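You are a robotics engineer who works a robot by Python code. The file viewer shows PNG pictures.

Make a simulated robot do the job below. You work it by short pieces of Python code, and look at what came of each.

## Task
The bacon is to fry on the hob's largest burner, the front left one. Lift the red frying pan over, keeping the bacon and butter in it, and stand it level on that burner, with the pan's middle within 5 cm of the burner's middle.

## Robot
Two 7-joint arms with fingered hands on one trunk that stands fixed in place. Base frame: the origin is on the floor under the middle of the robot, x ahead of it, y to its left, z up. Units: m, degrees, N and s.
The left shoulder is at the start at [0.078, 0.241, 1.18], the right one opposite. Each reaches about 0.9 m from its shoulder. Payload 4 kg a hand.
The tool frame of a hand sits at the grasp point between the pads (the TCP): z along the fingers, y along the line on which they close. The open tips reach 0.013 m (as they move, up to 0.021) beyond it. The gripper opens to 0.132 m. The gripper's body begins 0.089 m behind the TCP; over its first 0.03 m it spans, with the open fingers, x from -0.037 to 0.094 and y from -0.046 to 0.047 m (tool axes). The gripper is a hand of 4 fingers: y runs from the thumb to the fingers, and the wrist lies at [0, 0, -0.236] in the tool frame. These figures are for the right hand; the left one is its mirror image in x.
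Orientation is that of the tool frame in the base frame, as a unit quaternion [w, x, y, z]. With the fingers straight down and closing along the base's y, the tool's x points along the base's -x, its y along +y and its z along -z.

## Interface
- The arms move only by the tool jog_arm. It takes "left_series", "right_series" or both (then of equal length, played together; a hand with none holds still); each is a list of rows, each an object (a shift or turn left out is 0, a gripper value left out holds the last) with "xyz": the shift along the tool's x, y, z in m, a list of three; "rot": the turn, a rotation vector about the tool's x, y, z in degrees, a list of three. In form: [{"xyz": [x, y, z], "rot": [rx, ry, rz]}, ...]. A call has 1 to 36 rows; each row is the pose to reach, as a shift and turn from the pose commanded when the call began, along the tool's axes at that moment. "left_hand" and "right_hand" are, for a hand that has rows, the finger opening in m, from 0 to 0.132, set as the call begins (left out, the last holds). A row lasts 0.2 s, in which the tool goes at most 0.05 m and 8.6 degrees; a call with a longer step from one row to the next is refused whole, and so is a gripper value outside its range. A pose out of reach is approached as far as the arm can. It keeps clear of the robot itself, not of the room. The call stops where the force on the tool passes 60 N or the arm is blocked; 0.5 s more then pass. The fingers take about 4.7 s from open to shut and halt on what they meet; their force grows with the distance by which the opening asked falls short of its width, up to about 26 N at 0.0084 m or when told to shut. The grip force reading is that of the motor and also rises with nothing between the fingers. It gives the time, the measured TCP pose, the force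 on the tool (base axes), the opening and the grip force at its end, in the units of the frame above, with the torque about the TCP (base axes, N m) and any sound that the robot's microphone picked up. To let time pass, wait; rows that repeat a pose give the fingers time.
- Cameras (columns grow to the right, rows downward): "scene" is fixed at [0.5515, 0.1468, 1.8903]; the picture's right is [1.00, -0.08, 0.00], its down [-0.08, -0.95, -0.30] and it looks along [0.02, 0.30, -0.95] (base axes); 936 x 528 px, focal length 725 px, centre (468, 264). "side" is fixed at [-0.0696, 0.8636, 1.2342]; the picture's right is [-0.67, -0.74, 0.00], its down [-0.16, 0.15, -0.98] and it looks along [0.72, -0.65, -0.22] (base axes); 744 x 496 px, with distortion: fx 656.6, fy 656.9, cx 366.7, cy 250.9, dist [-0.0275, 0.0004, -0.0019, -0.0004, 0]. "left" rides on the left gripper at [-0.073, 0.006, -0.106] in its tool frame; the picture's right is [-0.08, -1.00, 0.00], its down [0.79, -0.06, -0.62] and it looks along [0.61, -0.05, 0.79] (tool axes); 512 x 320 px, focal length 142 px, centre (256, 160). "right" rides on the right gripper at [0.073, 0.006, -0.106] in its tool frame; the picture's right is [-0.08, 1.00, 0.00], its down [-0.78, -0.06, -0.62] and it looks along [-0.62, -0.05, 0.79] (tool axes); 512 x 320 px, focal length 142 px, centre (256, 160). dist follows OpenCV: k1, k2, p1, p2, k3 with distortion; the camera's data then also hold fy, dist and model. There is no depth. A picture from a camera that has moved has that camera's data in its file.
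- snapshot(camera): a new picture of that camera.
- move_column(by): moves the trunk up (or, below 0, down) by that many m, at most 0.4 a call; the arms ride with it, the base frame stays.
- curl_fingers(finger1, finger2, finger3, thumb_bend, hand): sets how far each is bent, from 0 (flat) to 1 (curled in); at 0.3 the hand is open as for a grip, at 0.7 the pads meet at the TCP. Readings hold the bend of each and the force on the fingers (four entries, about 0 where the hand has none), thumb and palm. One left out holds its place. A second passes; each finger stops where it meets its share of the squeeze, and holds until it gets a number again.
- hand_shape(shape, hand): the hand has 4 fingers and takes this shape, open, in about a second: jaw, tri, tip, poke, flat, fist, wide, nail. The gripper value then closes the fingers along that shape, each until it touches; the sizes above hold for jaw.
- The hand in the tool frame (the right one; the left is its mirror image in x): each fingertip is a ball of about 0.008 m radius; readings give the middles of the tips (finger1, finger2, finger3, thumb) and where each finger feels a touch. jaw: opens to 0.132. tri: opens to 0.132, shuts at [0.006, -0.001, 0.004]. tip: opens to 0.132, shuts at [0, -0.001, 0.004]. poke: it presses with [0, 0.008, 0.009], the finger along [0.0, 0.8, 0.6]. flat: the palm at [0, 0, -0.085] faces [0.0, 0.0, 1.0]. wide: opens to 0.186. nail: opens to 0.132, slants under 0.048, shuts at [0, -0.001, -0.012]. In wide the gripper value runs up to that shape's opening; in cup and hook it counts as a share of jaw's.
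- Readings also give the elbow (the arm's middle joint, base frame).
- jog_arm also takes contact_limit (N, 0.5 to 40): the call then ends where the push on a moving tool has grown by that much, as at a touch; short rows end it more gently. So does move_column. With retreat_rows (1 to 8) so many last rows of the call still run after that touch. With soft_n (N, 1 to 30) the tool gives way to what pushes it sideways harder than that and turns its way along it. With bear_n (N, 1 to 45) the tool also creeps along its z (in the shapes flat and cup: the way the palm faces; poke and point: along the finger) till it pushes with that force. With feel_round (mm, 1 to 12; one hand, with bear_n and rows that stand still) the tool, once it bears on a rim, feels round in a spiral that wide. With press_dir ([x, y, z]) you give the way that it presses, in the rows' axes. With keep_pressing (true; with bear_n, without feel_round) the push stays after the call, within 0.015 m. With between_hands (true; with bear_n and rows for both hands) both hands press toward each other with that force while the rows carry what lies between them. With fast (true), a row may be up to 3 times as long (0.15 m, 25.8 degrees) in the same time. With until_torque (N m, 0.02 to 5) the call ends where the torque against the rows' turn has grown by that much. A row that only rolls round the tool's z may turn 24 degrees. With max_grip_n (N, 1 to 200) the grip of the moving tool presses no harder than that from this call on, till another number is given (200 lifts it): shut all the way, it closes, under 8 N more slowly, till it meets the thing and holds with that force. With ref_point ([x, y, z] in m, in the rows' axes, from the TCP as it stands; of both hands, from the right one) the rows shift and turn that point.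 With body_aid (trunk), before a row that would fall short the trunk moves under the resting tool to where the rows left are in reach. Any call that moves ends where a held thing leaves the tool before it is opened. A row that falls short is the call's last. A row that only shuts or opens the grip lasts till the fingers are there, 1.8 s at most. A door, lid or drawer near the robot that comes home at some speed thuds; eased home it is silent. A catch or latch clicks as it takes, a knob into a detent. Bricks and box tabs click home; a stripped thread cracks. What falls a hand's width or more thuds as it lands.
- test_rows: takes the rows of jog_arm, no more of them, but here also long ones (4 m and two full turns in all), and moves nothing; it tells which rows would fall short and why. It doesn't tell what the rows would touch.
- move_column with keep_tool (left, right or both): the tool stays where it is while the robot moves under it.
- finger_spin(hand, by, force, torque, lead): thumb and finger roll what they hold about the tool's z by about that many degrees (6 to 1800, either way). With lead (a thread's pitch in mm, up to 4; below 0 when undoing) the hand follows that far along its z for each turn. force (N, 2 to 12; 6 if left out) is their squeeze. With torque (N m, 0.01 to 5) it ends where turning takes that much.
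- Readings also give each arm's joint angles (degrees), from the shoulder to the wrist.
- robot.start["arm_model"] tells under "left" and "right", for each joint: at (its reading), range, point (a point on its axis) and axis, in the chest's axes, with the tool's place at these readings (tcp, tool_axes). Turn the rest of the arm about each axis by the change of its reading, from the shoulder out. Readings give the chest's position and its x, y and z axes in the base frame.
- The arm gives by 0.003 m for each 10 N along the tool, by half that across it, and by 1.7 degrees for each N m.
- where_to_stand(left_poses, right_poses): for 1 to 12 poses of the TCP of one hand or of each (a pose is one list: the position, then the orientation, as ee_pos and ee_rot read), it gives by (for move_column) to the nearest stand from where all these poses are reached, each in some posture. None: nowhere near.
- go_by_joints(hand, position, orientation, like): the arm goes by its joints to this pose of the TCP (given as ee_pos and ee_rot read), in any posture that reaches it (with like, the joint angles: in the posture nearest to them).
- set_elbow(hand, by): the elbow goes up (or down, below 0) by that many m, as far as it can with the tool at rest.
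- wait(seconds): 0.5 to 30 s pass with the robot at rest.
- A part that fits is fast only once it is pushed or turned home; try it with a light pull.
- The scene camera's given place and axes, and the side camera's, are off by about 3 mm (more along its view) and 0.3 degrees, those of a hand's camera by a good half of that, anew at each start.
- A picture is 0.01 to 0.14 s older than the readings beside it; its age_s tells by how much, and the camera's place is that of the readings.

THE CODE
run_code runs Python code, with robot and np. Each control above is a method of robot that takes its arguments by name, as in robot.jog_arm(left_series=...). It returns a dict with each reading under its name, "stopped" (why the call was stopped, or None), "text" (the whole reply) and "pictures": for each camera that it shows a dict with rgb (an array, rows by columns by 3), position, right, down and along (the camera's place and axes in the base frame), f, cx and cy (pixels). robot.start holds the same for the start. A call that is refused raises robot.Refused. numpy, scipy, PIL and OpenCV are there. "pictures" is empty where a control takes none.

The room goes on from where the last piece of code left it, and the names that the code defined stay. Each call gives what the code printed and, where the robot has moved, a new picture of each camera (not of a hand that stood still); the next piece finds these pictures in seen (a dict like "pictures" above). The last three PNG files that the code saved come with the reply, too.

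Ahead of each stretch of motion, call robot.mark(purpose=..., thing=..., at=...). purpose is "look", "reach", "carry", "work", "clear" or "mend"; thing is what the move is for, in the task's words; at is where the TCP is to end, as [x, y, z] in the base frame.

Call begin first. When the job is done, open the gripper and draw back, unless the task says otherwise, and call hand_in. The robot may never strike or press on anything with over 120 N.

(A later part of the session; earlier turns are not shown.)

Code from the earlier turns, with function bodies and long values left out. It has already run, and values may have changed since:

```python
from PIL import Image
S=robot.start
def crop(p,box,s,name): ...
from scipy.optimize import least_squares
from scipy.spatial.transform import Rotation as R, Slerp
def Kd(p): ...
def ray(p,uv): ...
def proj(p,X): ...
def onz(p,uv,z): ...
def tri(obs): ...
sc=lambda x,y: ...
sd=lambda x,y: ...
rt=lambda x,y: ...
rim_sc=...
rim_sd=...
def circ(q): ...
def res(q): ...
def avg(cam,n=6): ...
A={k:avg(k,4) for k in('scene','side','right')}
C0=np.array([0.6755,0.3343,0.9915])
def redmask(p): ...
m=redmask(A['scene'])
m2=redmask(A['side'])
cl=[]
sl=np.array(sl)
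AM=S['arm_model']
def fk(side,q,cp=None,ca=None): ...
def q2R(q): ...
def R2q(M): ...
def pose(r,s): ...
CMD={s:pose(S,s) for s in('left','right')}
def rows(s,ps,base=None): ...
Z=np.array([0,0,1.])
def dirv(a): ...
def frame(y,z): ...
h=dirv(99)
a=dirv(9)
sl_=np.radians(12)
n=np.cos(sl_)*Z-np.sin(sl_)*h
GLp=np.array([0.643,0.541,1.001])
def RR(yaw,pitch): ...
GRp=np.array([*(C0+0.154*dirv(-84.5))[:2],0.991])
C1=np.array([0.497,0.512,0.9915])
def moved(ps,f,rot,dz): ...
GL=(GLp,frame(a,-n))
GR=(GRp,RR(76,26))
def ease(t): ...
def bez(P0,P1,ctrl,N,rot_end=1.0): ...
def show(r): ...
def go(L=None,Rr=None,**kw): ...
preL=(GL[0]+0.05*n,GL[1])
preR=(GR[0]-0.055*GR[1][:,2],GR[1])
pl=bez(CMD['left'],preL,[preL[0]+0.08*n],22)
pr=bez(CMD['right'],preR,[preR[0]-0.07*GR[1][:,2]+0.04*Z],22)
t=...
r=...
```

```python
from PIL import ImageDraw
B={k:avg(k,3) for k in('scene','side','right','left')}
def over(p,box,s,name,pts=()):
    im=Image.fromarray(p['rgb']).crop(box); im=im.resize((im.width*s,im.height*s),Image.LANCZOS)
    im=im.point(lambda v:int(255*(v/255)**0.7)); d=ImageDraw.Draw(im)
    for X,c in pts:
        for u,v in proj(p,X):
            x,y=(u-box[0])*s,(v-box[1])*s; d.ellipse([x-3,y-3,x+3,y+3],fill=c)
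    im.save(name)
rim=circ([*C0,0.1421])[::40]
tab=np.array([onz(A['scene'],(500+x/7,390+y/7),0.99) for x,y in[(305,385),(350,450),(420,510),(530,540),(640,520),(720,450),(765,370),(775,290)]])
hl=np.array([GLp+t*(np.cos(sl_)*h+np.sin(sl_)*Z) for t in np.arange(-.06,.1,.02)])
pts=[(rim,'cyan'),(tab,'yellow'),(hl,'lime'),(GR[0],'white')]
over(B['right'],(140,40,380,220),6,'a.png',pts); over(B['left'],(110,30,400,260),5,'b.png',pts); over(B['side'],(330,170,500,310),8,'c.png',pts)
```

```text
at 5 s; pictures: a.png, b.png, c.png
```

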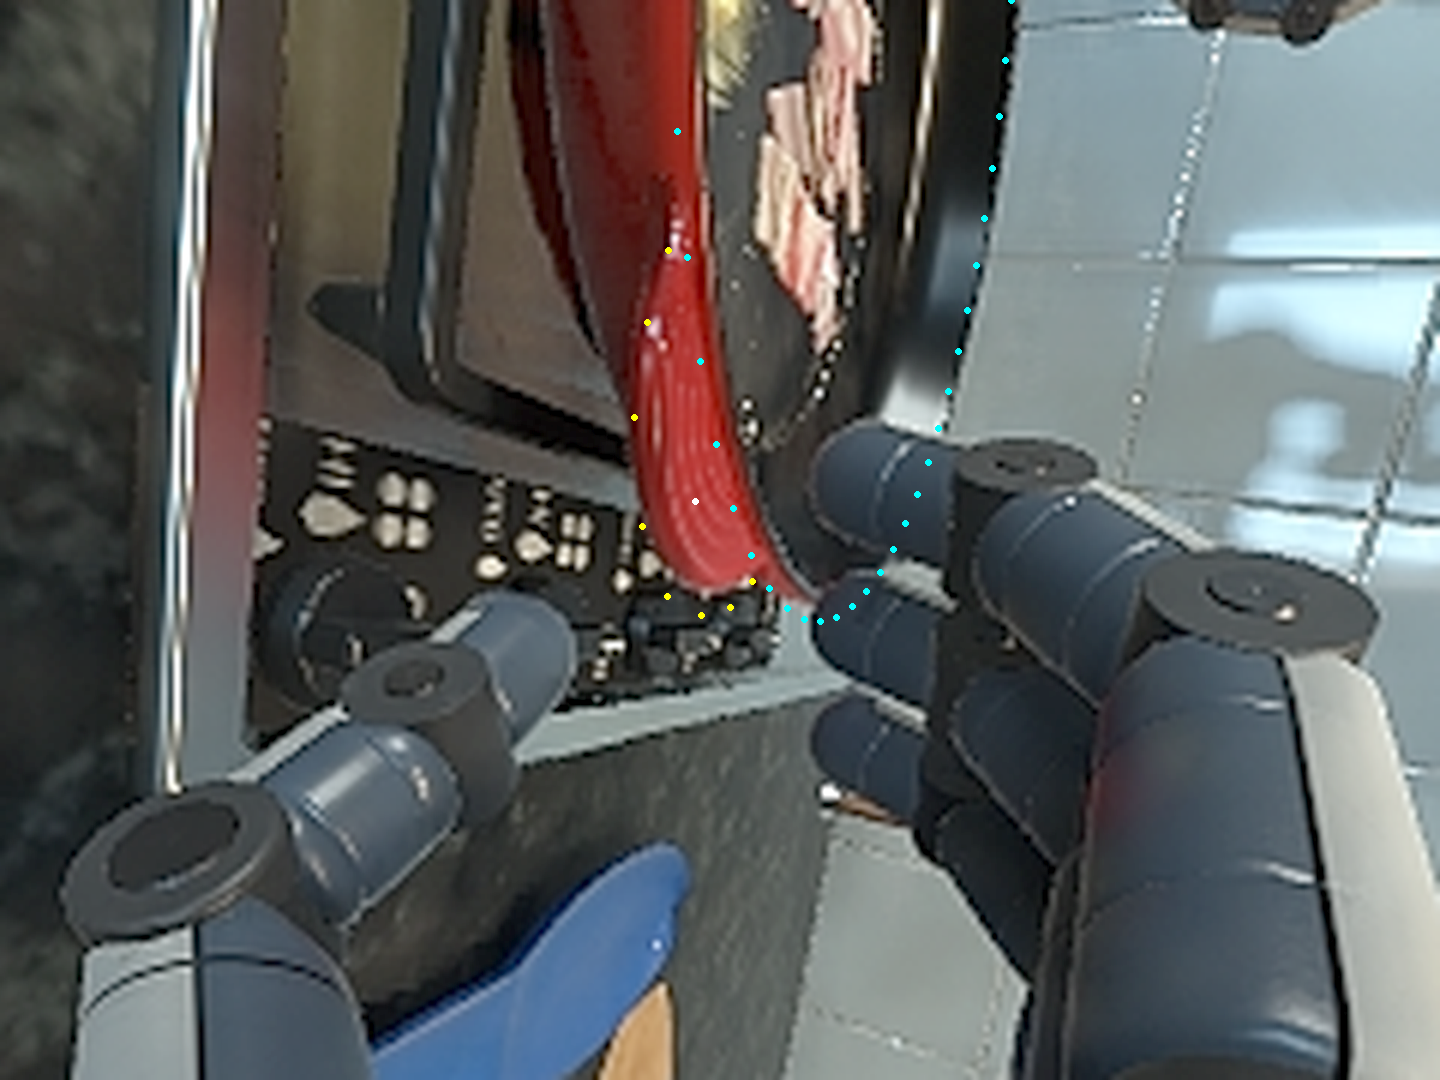

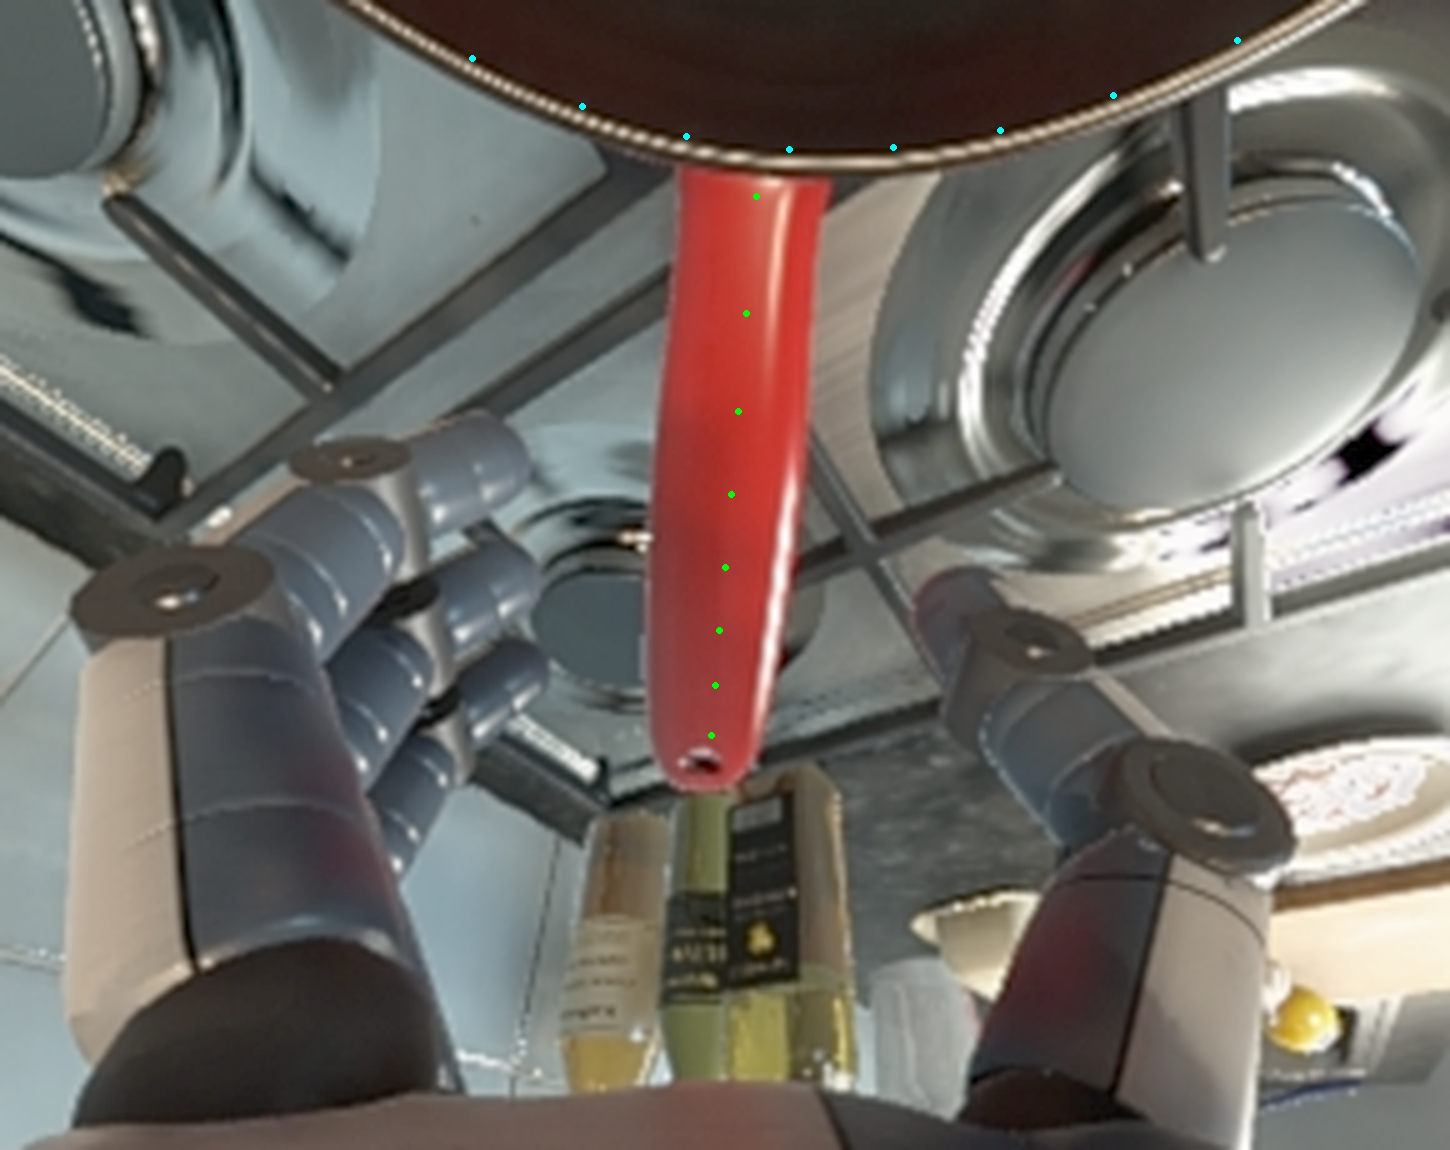

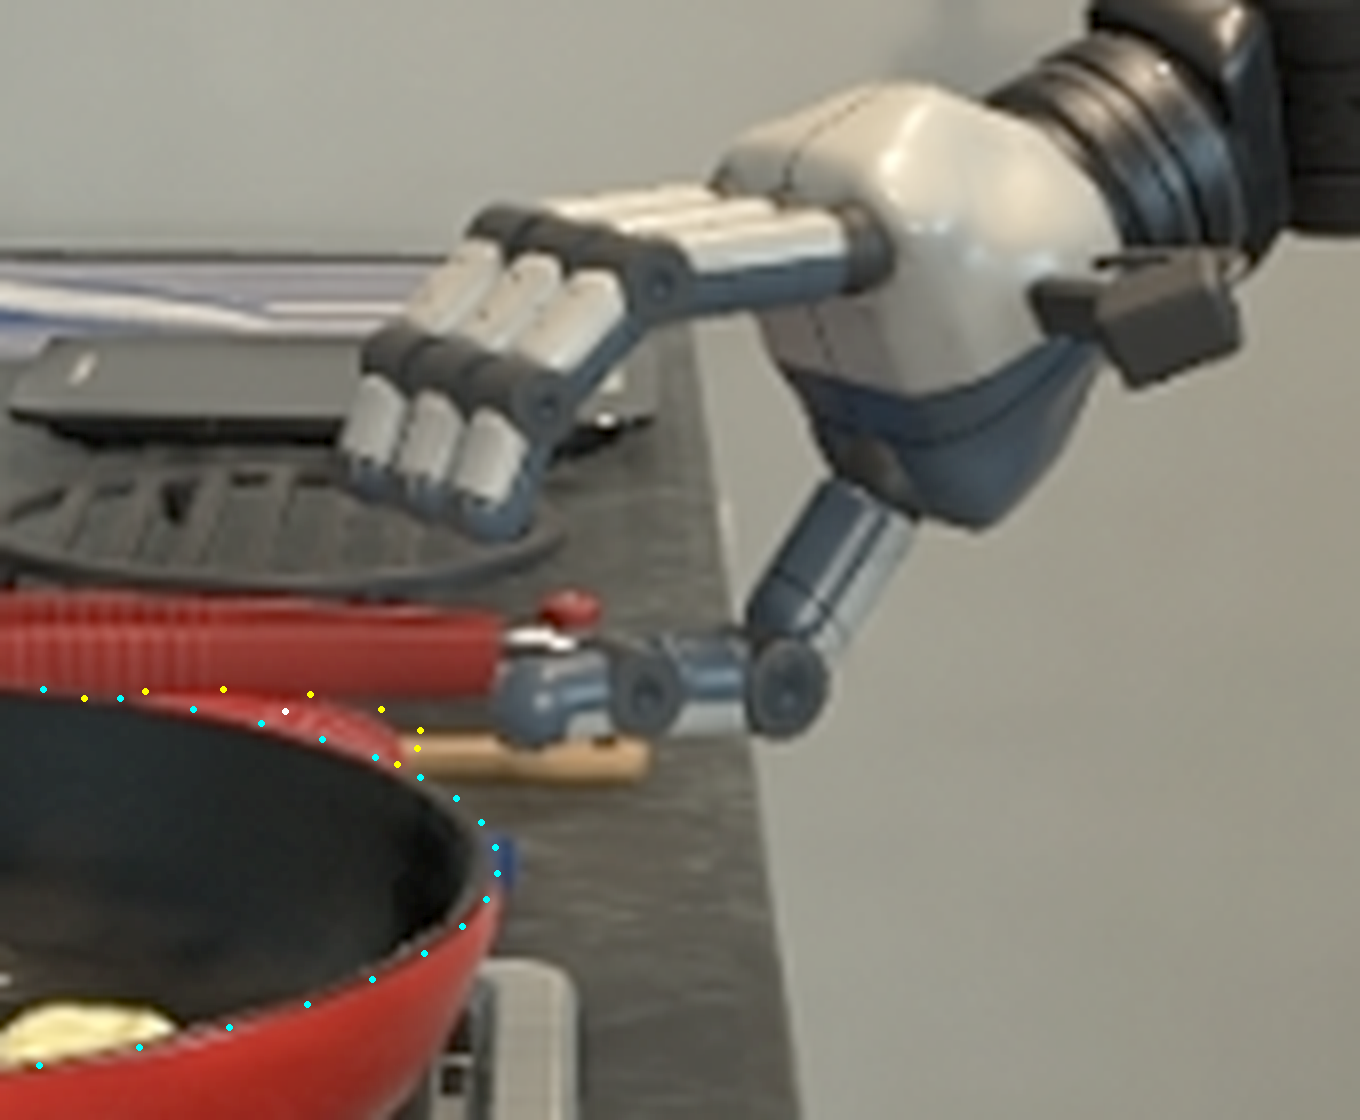

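```python
rB=lambda x,y:(140+x/6,40+y/6); lB=lambda x,y:(110+x/5,30+y/5); sB=lambda x,y:(330+x/8,170+y/8); sT=lambda x,y:(500+x/7,390+y/7)
rimobs=[('scene',sc(*q)[1]) for q in rim_sc]+[('side',sd(*q)[1]) for q in rim_sd]\
 +[('right',rB(*q)) for q in[(700,20),(703,150),(713,270),(725,380),(745,470),(772,545),(805,595),(1019,0),(1012,80),(1000,170),(985,260),(960,370)]]\
 +[('left',lB(*q)) for q in[(342,0),(470,76),(600,135),(700,160),(830,170),(950,162),(1100,120),(1250,58),(1358,0)]]
ptobs=dict(hole=[('scene',sc(685,161)[1]),('side',sd(296,242)[1]),('left',lB(703,764))],
 cap=[('scene',sc(418,490)[1]),('side',sd(765,514)[1])],
 pR=[('scene',sc(497,547)[1]),('side',sd(790,425)[1]),('left',lB(1213,257))],
 pB=[('scene',sc(488,407)[1]),('side',sd(632,471)[1]),('left',lB(1060,475))],
 pL=[('scene',sc(330,423)[1]),('side',sd(738,538)[1]),('left',lB(1252,508))],
 pF=[('scene',sc(343,565)[1]),('side',sd(903,481)[1])],
 tabL=[('scene',sT(312,380)),('right',rB(678,235))],
 knobA=[('scene',sT(685,655)),('right',rB(412,600))],
 knobB=[('scene',sT(597,760)),('right',rB(350,645))],
 hi=[('scene',sT(513,612)),('right',rB(332,512))])
pR_,RR_=pose(r,'right'); known=[('side',sB(533,697),pR_+RR_@r['right_fingertips'][3]),('side',sB(497,503),pR_+RR_@r['right_fingertips'][0])]
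cams=['scene','side','right','left']
def adj(p,d):
    q=dict(p); Q=R.from_rotvec(d[3:]).as_matrix(); q['position']=p['position']+d[:3]
    for k in('right','down','along'): q[k]=Q@p[k]
    return q
def res(x):
    cs={k:adj(B[k],x[4+6*i:10+6*i]) for i,k in enumerate(cams)}; out=[]
    for k,uv in rimobs:
        X=onz(cs[k],uv,x[2]); t=np.arctan2(X[1]-x[1],X[0]-x[0])
        c=proj(cs[k],np.array([[x[0]+x[3]*np.cos(t+e),x[1]+x[3]*np.sin(t+e),x[2]] for e in(0,.01)])); d=c[1]-c[0]; d/=np.linalg.norm(d); e=uv-c[0]
        out.append((d[0]*e[1]-d[1]*e[0])/0.8)
    for j,o in enumerate(ptobs.values()):
        for k,uv in o: out+=list((proj(cs[k],x[28+3*j:31+3*j])[0]-uv)/1.0)
    for k,uv,X in known: out+=list(proj(cs[k],X)[0]-uv)
    for i,k in enumerate(cams):
        s=1 if i<2 else .55; out+=list(x[4+6*i:7+6*i]/(.003*s))+list(x[7+6*i:10+6*i]/(np.radians(.3)*s))
    return np.array(out)
x0=np.r_[C0,.142,np.zeros(24),np.concatenate([tri([(B[k],uv) for k,uv in o])[0] for o in ptobs.values()])]
f=least_squares(res,x0,x_scale=.003); x=f.x; print(x[:4],np.sqrt(np.mean(f.fun**2))); print(x[4:28].reshape(4,6))
PT={k:x[28+3*j:31+3*j] for j,k in enumerate(ptobs)}; print(PT)
ADJ={k:x[4+6*i:10+6*i] for i,k in enumerate(cams)}; cs={k:adj(B[k],ADJ[k]) for k in cams}
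Cn=x[:3].copy(); pts=[(circ(x[:4])[::40],'cyan')]
for z,c in((Cn[2],'yellow'),(Cn[2]-.005,'lime'),(Cn[2]-.01,'white')):
    tab=np.array([onz(cs['scene'],sT(*q),z) for q in[(305,385),(350,450),(420,510),(530,540),(640,520),(720,450),(765,370),(775,290)]]); pts.append((tab,c))
d=tab-Cn; print(np.hypot(d[:,0],d[:,1]),np.degrees(np.arctan2(d[:,1],d[:,0])))
over(cs['right'],(200,60,320,160),12,'a.png',pts); over(cs['side'],(330,240,410,290),14,'c.png',pts)
for nme,o in dict(thDIP=[(cs['right'],rB(412,677)),(cs['side'],sB(645,690))],thPIP=[(cs['right'],rB(178,840)),(cs['side'],sB(788,688))],fDIP=[(cs['right'],rB(1025,462)),(cs['side'],sB(547,403))],fPIP=[(cs['right'],rB(1252,597)),(cs['side'],sB(660,285))]).items(): print(nme,RR_.T@(tri(o)[0]-pR_))
```

```text
[0.6732 0.3376 0.9933 0.1415] 0.7054329187762606
[[-0.      0.0017 -0.0032  0.0035  0.0024 -0.0035]
 [-0.0008  0.0023 -0.0006 -0.0068  0.0024  0.0008]
 [ 0.0002 -0.002   0.0002 -0.0018 -0.0008 -0.0004]
 [-0.0009 -0.0001  0.0008 -0.      0.0008  0.0009]]
{'hole': array([0.6303, 0.6256, 1.0246]), 'cap': array([0.497 , 0.5153, 0.932 ]), 'pR': array([0.5325, 0.481 , 0.9457]), 'pB': array([0.5326, 0.5484, 0.9464]), 'pL': array([0.4603, 0.5476, 0.9453]), 'pF': array([0.4623, 0.4779, 0.9453]), 'tabL': array([0.6467, 0.1962, 0.9885]), 'knobA': array([0.7108, 0.1488, 0.9272]), 'knobB': array([0.6946, 0.129 , 0.9358]), 'hi': array([0.686 , 0.1558, 0.9139])}
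[0.1443 0.1546 0.1643 0.1706 0.1708 0.1638 0.1546 0.1435] [-101.3122  -98.1269  -93.8589  -87.6094  -81.1275  -75.2667  -70.6125
  -67.4685]
thDIP [ 0.0088 -0.0358 -0.0156]
thPIP [ 0.0104 -0.0527 -0.0452]
fDIP [ 0.0305  0.0412 -0.0104]
fPIP [ 0.0306  0.0501 -0.043 ]
at 5 s; pictures: a.png, c.png
```

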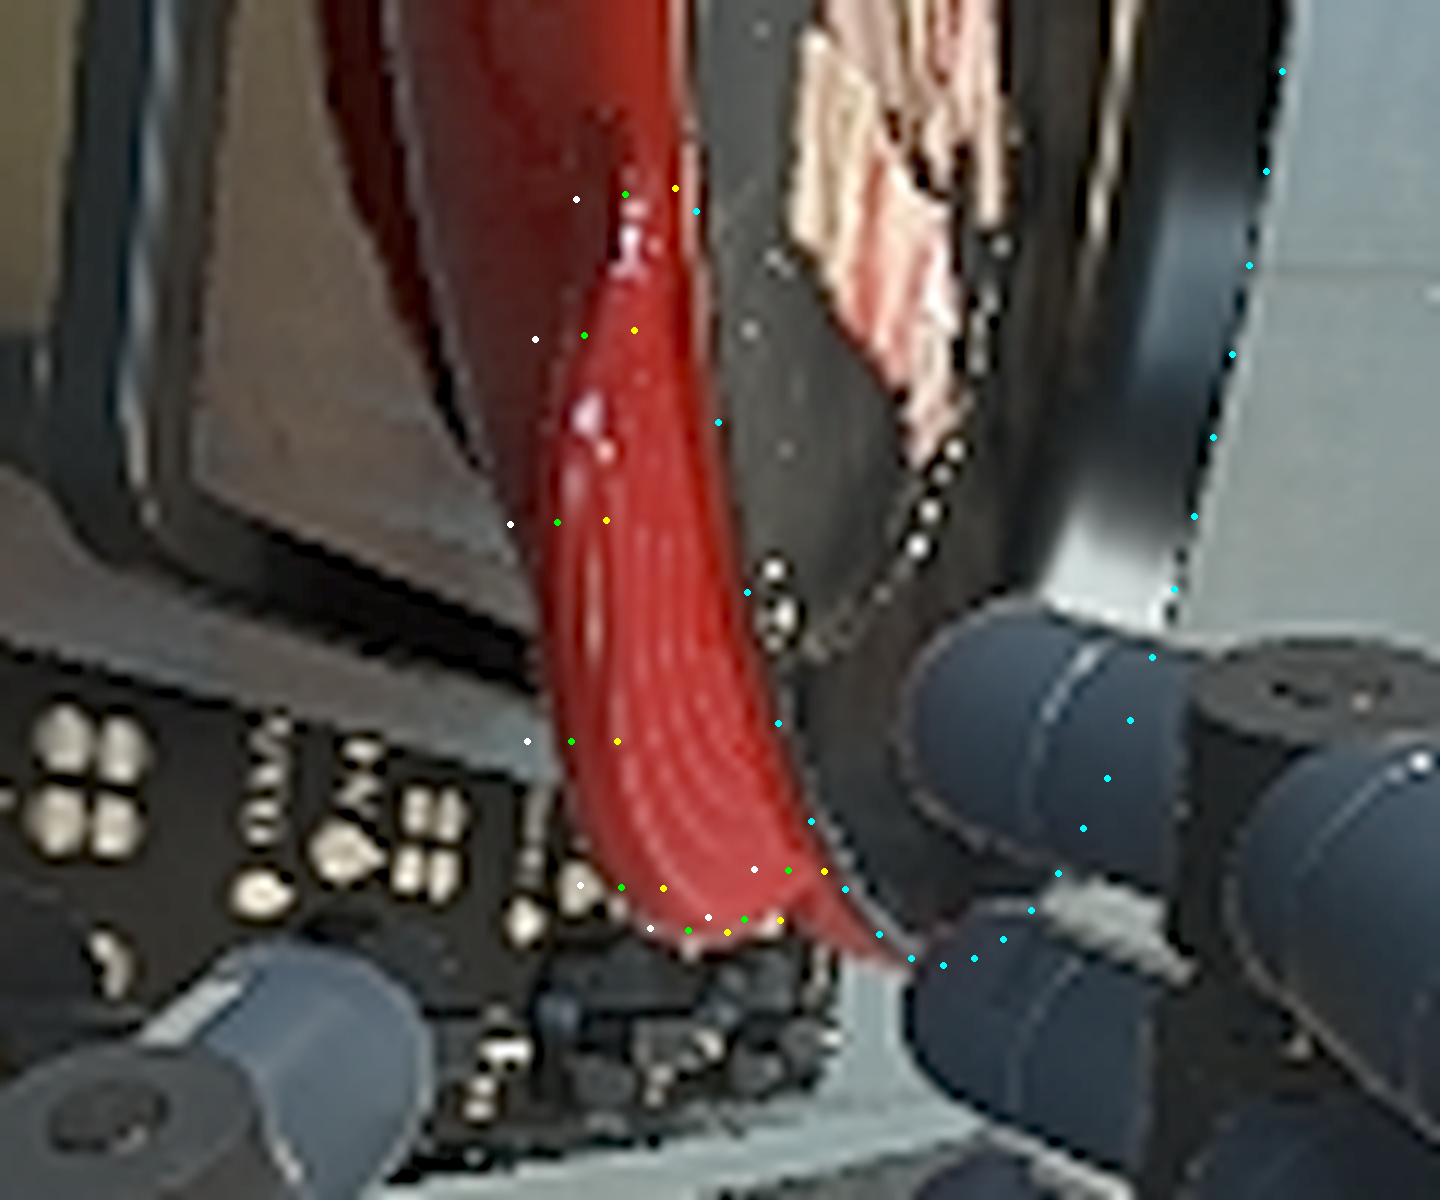

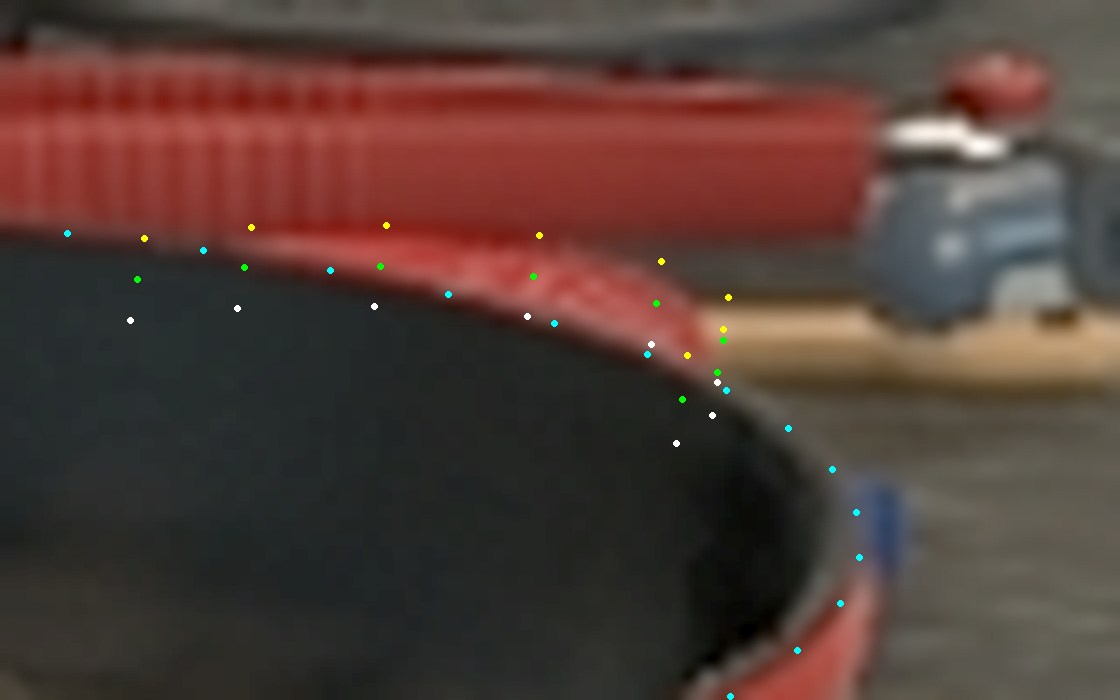

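```python
C0=Cn.copy(); C1=np.array([0.497,0.514,C0[2]])
GL=(np.array([0.6425,0.544,0.9995]),GL[1])
MR=RR(77,22); th_=np.array([*(C0+0.156*dirv(-84.8))[:2],0.976])
GR=(th_-MR@np.array([0,-0.014,0.0035]),MR); print(GR[0])
pl=bez(CMD['left'],GL,[],8); pr=bez(CMD['right'],GR,[GR[0]-0.035*dirv(77)+0.002*Z],8)
t=robot.test_rows(left_series=rows('left',pl+[moved(GL,0,0,.04),moved(GL,1.05,2,.04),moved(GL,1.05,2,-.005)]),right_series=rows('right',pr+[moved(GR,0,0,.04),moved(GR,1.05,2,.04),moved(GR,1.05,2,-.005)]))['text'];print(t)
if t.startswith('every row'):
    robot.mark(purpose='reach',thing='red frying pan',at=GL[0].tolist())
    r=go(pl,pr,left_hand=0.06,right_hand=0.03,contact_limit=6)
```

```text
[0.6878 0.1842 0.9903]
every row is in reach
left fingertips at the last pose, as now bent (base frame): [[0.496, 0.715, 0.985], [0.491, 0.737, 0.99], [0.487, 0.759, 0.994], [0.405, 0.72, 0.991]]
right fingertips at the last pose, as now bent (base frame): [[0.49, 0.388, 1.007], [0.513, 0.383, 1.007], [0.535, 0.379, 1.007], [0.509, 0.362, 0.958]]
time_s: 7.8
left_ee_pos: [0.6428, 0.544, 0.9988]
left_ee_rot: [-0.079, 0.646, 0.756, 0.068]
left_force: [-0.6, 0.4, 0.2]
left_moment: [0.02, -0.01, -0.01]
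left_grip_width: 0.0591
left_finger_force: 0.0
left_shape: jaw
left_bend: [0.52, 0.52, 0.52, 0.52]
left_finger forces: [0.0, 0.0, 0.1, 0.0, 0.0, 0.1]
left_fingertips: [[-0.0228, 0.0377, 0.0051], [-0.0003, 0.0379, 0.0049], [0.0234, 0.038, 0.0051], [0.0005, -0.0388, 0.0045]]
left_joint angles: [123.6, 14.5, -27.5, 48.1, 7.1, -66.5, -18.7]
left_elbow: [0.3848, 0.3409, 1.3077]
right_ee_pos: [0.6886, 0.183, 0.9908]
right_ee_rot: [0.063, 0.096, 0.824, 0.555]
right_force: [0.5, -0.5, 0.5]
right_moment: [0.03, 0.04, 0.02]
right_grip_width: 0.0299
right_finger_force: 0.0
right_shape: jaw
right_bend: [0.61, 0.61, 0.61, 0.61]
right_finger forces: [0.0, 0.1, 0.0, 0.0, 0.0, 0.0]
right_fingertips: [[0.023, 0.0239, 0.0051], [-0.0002, 0.023, 0.0046], [-0.0231, 0.0226, 0.0051], [-0.0005, -0.0253, 0.0025]]
right_joint angles: [93.4, 6.4, 75.1, 57.7, -15.7, -25.7, -76.6]
right_elbow: [0.4218, -0.2493, 1.1561]
left joints allow a turn about the tool's z of: [170.0, -210.0]
right joints allow a turn about the tool's z of: [290.0, -120.0]
trunk travel left (down, up): [-0.193, 0.158]
chest position: [0.0586, -0.0003, 1.1827]
chest axes: [[0.994, -0.0001, -0.1091], [0.0, 1.0, -0.0002], [0.1091, 0.0002, 0.994]]
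at 8 s; pictures: scene, right, left, side
```

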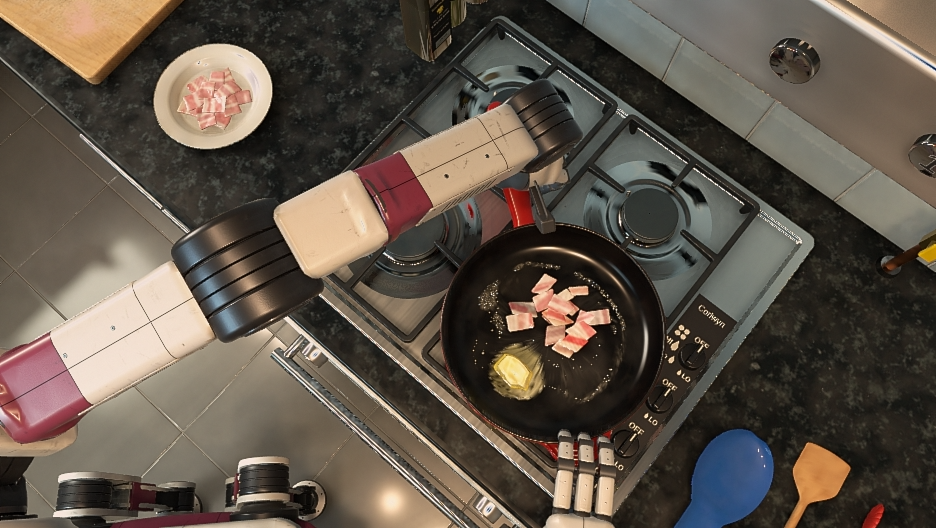

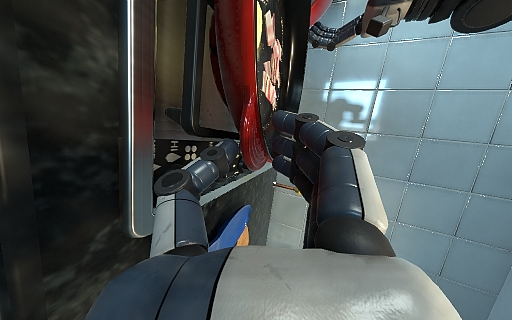

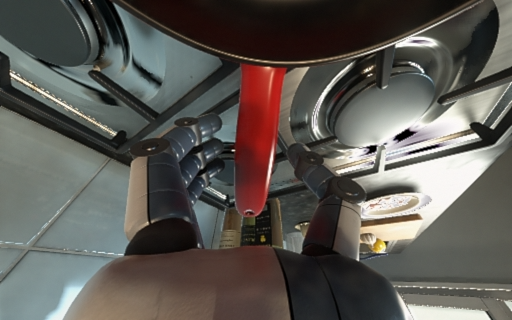

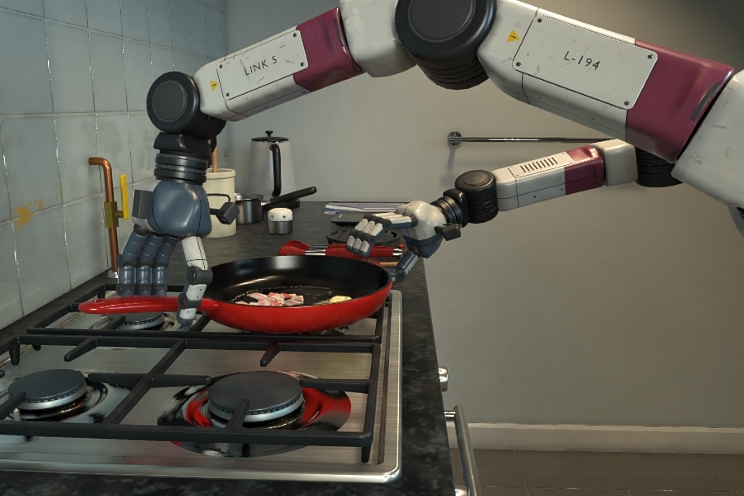

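```python
robot.mark(purpose='reach',thing='red frying pan',at=GL[0].tolist())
r=go([GL],[GR],left_hand=0.0,right_hand=0.0)
```

```text
time_s: 10.1
left_ee_pos: [0.6423, 0.5455, 0.9951]
left_ee_rot: [-0.08, 0.646, 0.756, 0.066]
left_force: [-1.5, 0.7, -4.4]
left_mean force: [-0.09, 0.19, -0.39]
left_moment: [0.01, 0.16, -0.01]
left_grip_width: 0.0233
left_finger_force: 26.0
left_shape: jaw
left_bend: [0.64, 0.64, 0.64, 0.63]
left_finger forces: [6.7, 7.0, 7.0, 0.1, 20.7, 0.1]
left_fingertips: [[-0.024, 0.0187, 0.0053], [0.0005, 0.0188, 0.0047], [0.0226, 0.0186, 0.0055], [-0.0006, -0.0196, 0.0026]]
left_touch: [[-0.023, 0.0164, -0.0033], [0.0001, 0.0191, -0.0029], [0.0235, 0.019, -0.0024], [0.0005, -0.0146, -0.0027]]
left_joint angles: [123.3, 14.6, -27.4, 48.0, 7.1, -66.5, -18.7]
left_elbow: [0.3837, 0.3392, 1.307]
right_ee_pos: [0.6892, 0.1839, 0.9908]
right_ee_rot: [0.063, 0.096, 0.822, 0.558]
right_force: [-1.7, -2.2, 2.7]
right_mean force: [-0.2, -0.95, 1.28]
right_moment: [0.3, -0.01, 0.06]
right_grip_width: 0.0064
right_finger_force: 26.2
right_shape: jaw
right_bend: [0.68, 0.68, 0.71, 0.68]
right_finger forces: [7.0, 11.1, 6.7, 0.0, 23.3, 0.0]
right_fingertips: [[0.0235, 0.0111, 0.0037], [-0.0005, 0.0116, 0.0057], [-0.0223, 0.0068, 0.0047], [-0.0006, -0.0114, 0.002]]
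right_touch: [[0.0228, 0.007, 0.0084], [0.0045, 0.0096, 0.0141], [-0.0234, 0.002, 0.0069], [0.0005, -0.0065, 0.0024]]
right_joint angles: [93.0, 6.7, 75.7, 58.0, -15.6, -25.6, -77.1]
right_elbow: [0.4215, -0.2526, 1.1528]
left joints allow a turn about the tool's z of: [170.0, -210.0]
right joints allow a turn about the tool's z of: [290.0, -120.0]
trunk travel left (down, up): [-0.193, 0.158]
chest position: [0.0589, -0.0001, 1.1826]
chest axes: [[0.994, 0.0, -0.1095], [0.0, 1.0, -0.0004], [0.1095, 0.0004, 0.994]]
at 10 s; pictures: scene, right, left, side
```

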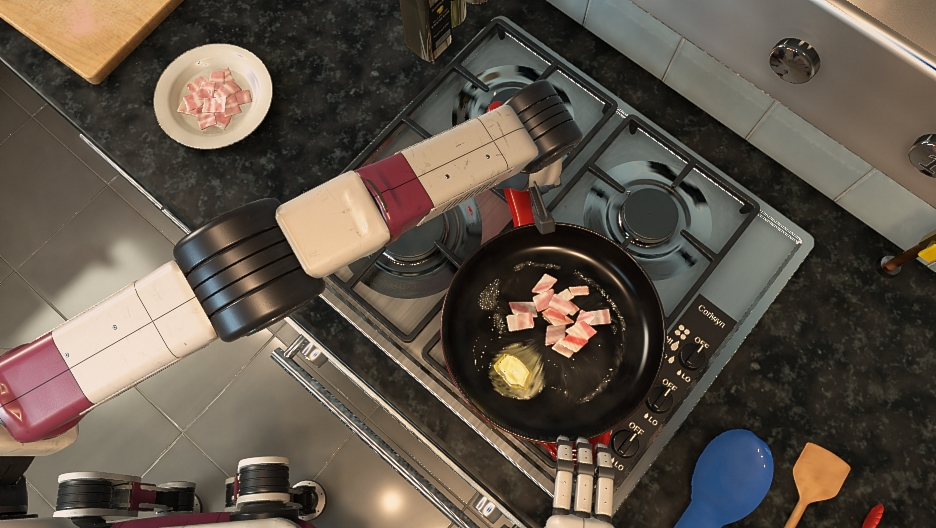

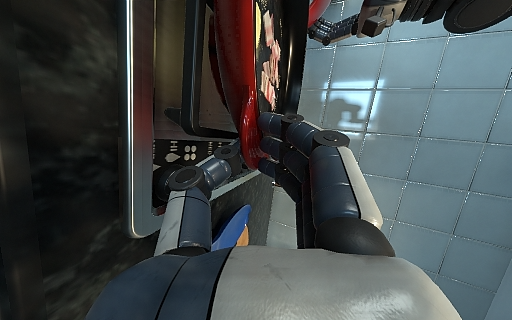

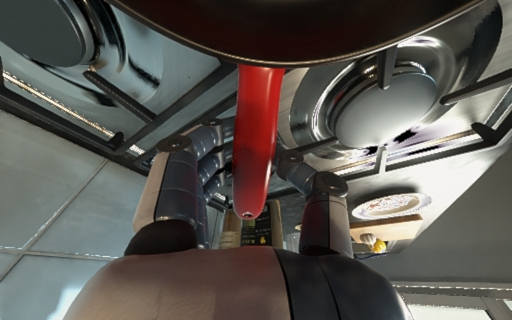

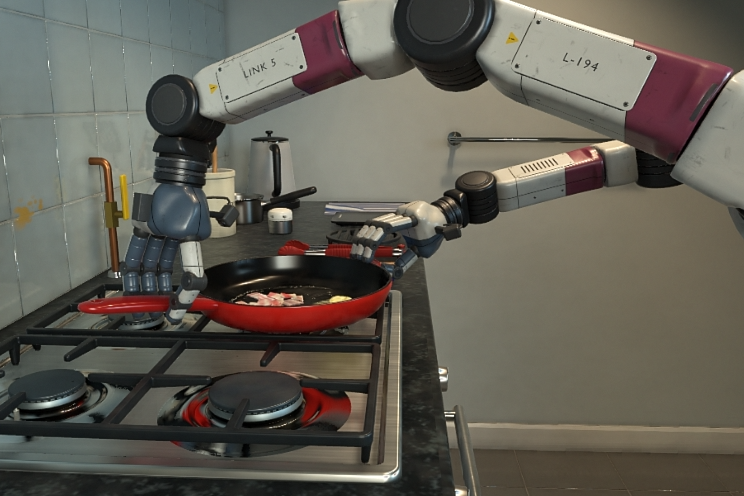

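```python
r_grip=r
N=7
pl=[moved(GL,0,0,.04*ease(i/N)) for i in range(1,N+1)]; pr=[moved(GR,0,0,.04*ease(i/N)) for i in range(1,N+1)]
robot.mark(purpose='carry',thing='red frying pan',at=moved(GL,1,2,0)[0].tolist())
r=go(pl,pr)
```

```text
time_s: 12.0
left_ee_pos: [0.6448, 0.5461, 1.0379]
left_ee_rot: [-0.079, 0.646, 0.756, 0.067]
left_force: [-1.1, 3.7, -12.6]
left_moment: [-0.09, 0.09, 0.05]
left_grip_width: 0.0112
left_finger_force: 25.9
left_shape: jaw
left_bend: [0.71, 0.71, 0.71, 0.68]
left_finger forces: [6.0, 5.8, 7.3, 0.0, 18.8, 0.1]
left_fingertips: [[-0.023, 0.0069, 0.0033], [0.0001, 0.0092, 0.0038], [0.0233, 0.0089, 0.0028], [0.0001, -0.0062, -0.0006]]
left_touch: [[-0.0232, 0.0198, -0.0141], [0.0001, 0.0218, -0.0156], [0.0226, 0.0235, -0.0169], [0.0, -0.0116, -0.0158]]
left_joint angles: [126.3, 14.6, -28.1, 45.6, 6.2, -71.4, -18.9]
left_elbow: [0.3781, 0.3397, 1.3205]
right_ee_pos: [0.6911, 0.1814, 1.0282]
right_ee_rot: [0.062, 0.098, 0.824, 0.555]
right_force: [0.4, -4.4, -12.0]
right_moment: [0.15, 0.08, -0.01]
right_grip_width: 0.0057
right_finger_force: 26.6
right_shape: jaw
right_bend: [0.7, 0.72, 0.73, 0.68]
right_finger forces: [8.7, 7.2, 1.8, 0.1, 26.7, 0.1]
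right_fingertips: [[0.0229, 0.0096, 0.0044], [0.0002, 0.0038, 0.0028], [-0.0228, 0.0015, 0.0029], [-0.0003, -0.015, 0.0045]]
right_touch: [[0.0214, 0.0071, 0.0104], [0.0036, 0.0005, 0.0104], [-0.0215, -0.0042, 0.0057], [-0.0001, -0.009, 0.0025]]
right_joint angles: [98.2, 7.4, 74.0, 60.1, -14.9, -26.0, -72.8]
right_elbow: [0.4252, -0.2557, 1.1825]
left joints allow a turn about the tool's z of: [170.0, -210.0]
right joints allow a turn about the tool's z of: [290.0, -120.0]
trunk travel left (down, up): [-0.193, 0.158]
chest position: [0.0598, 0.0016, 1.1822]
chest axes: [[0.9938, -0.0001, -0.1112], [0.0, 1.0, -0.001], [0.1112, 0.001, 0.9938]]
at 12 s; pictures: scene, right, left, side
```

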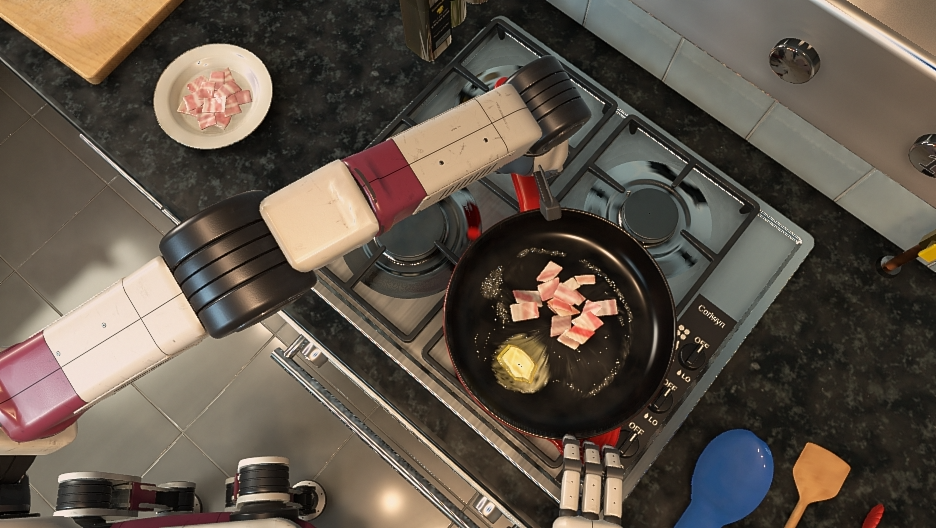

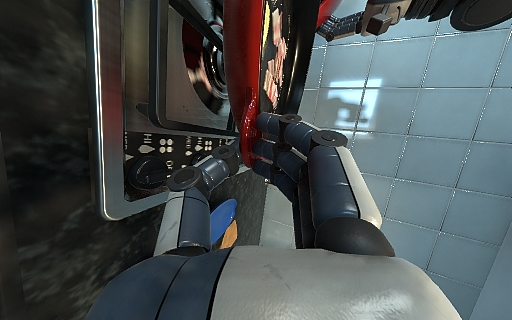

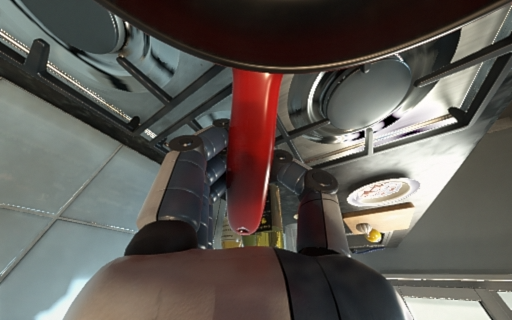

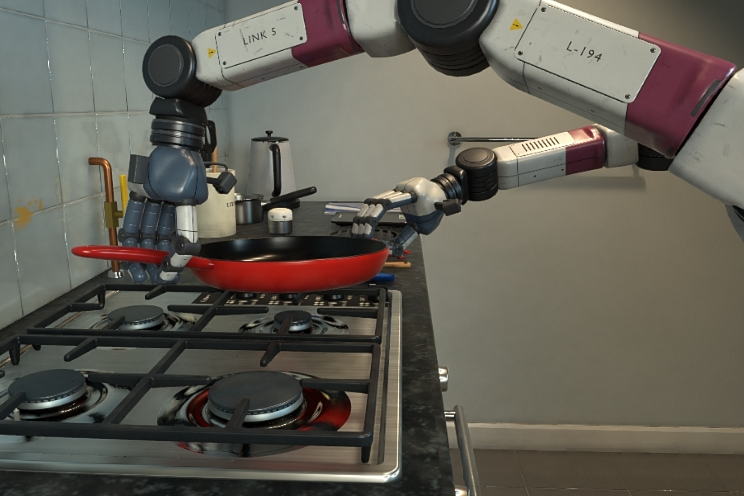

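```python
D={k:adj(seen[k],ADJ[k]) for k in cams}
over(D['scene'],(420,180,700,470),5,'a.png'); over(D['side'],(60,200,430,310),4,'b.png'); over(D['right'],(160,0,360,200),6,'c.png')
```

```text
at 12 s; pictures: a.png, b.png, c.png
```

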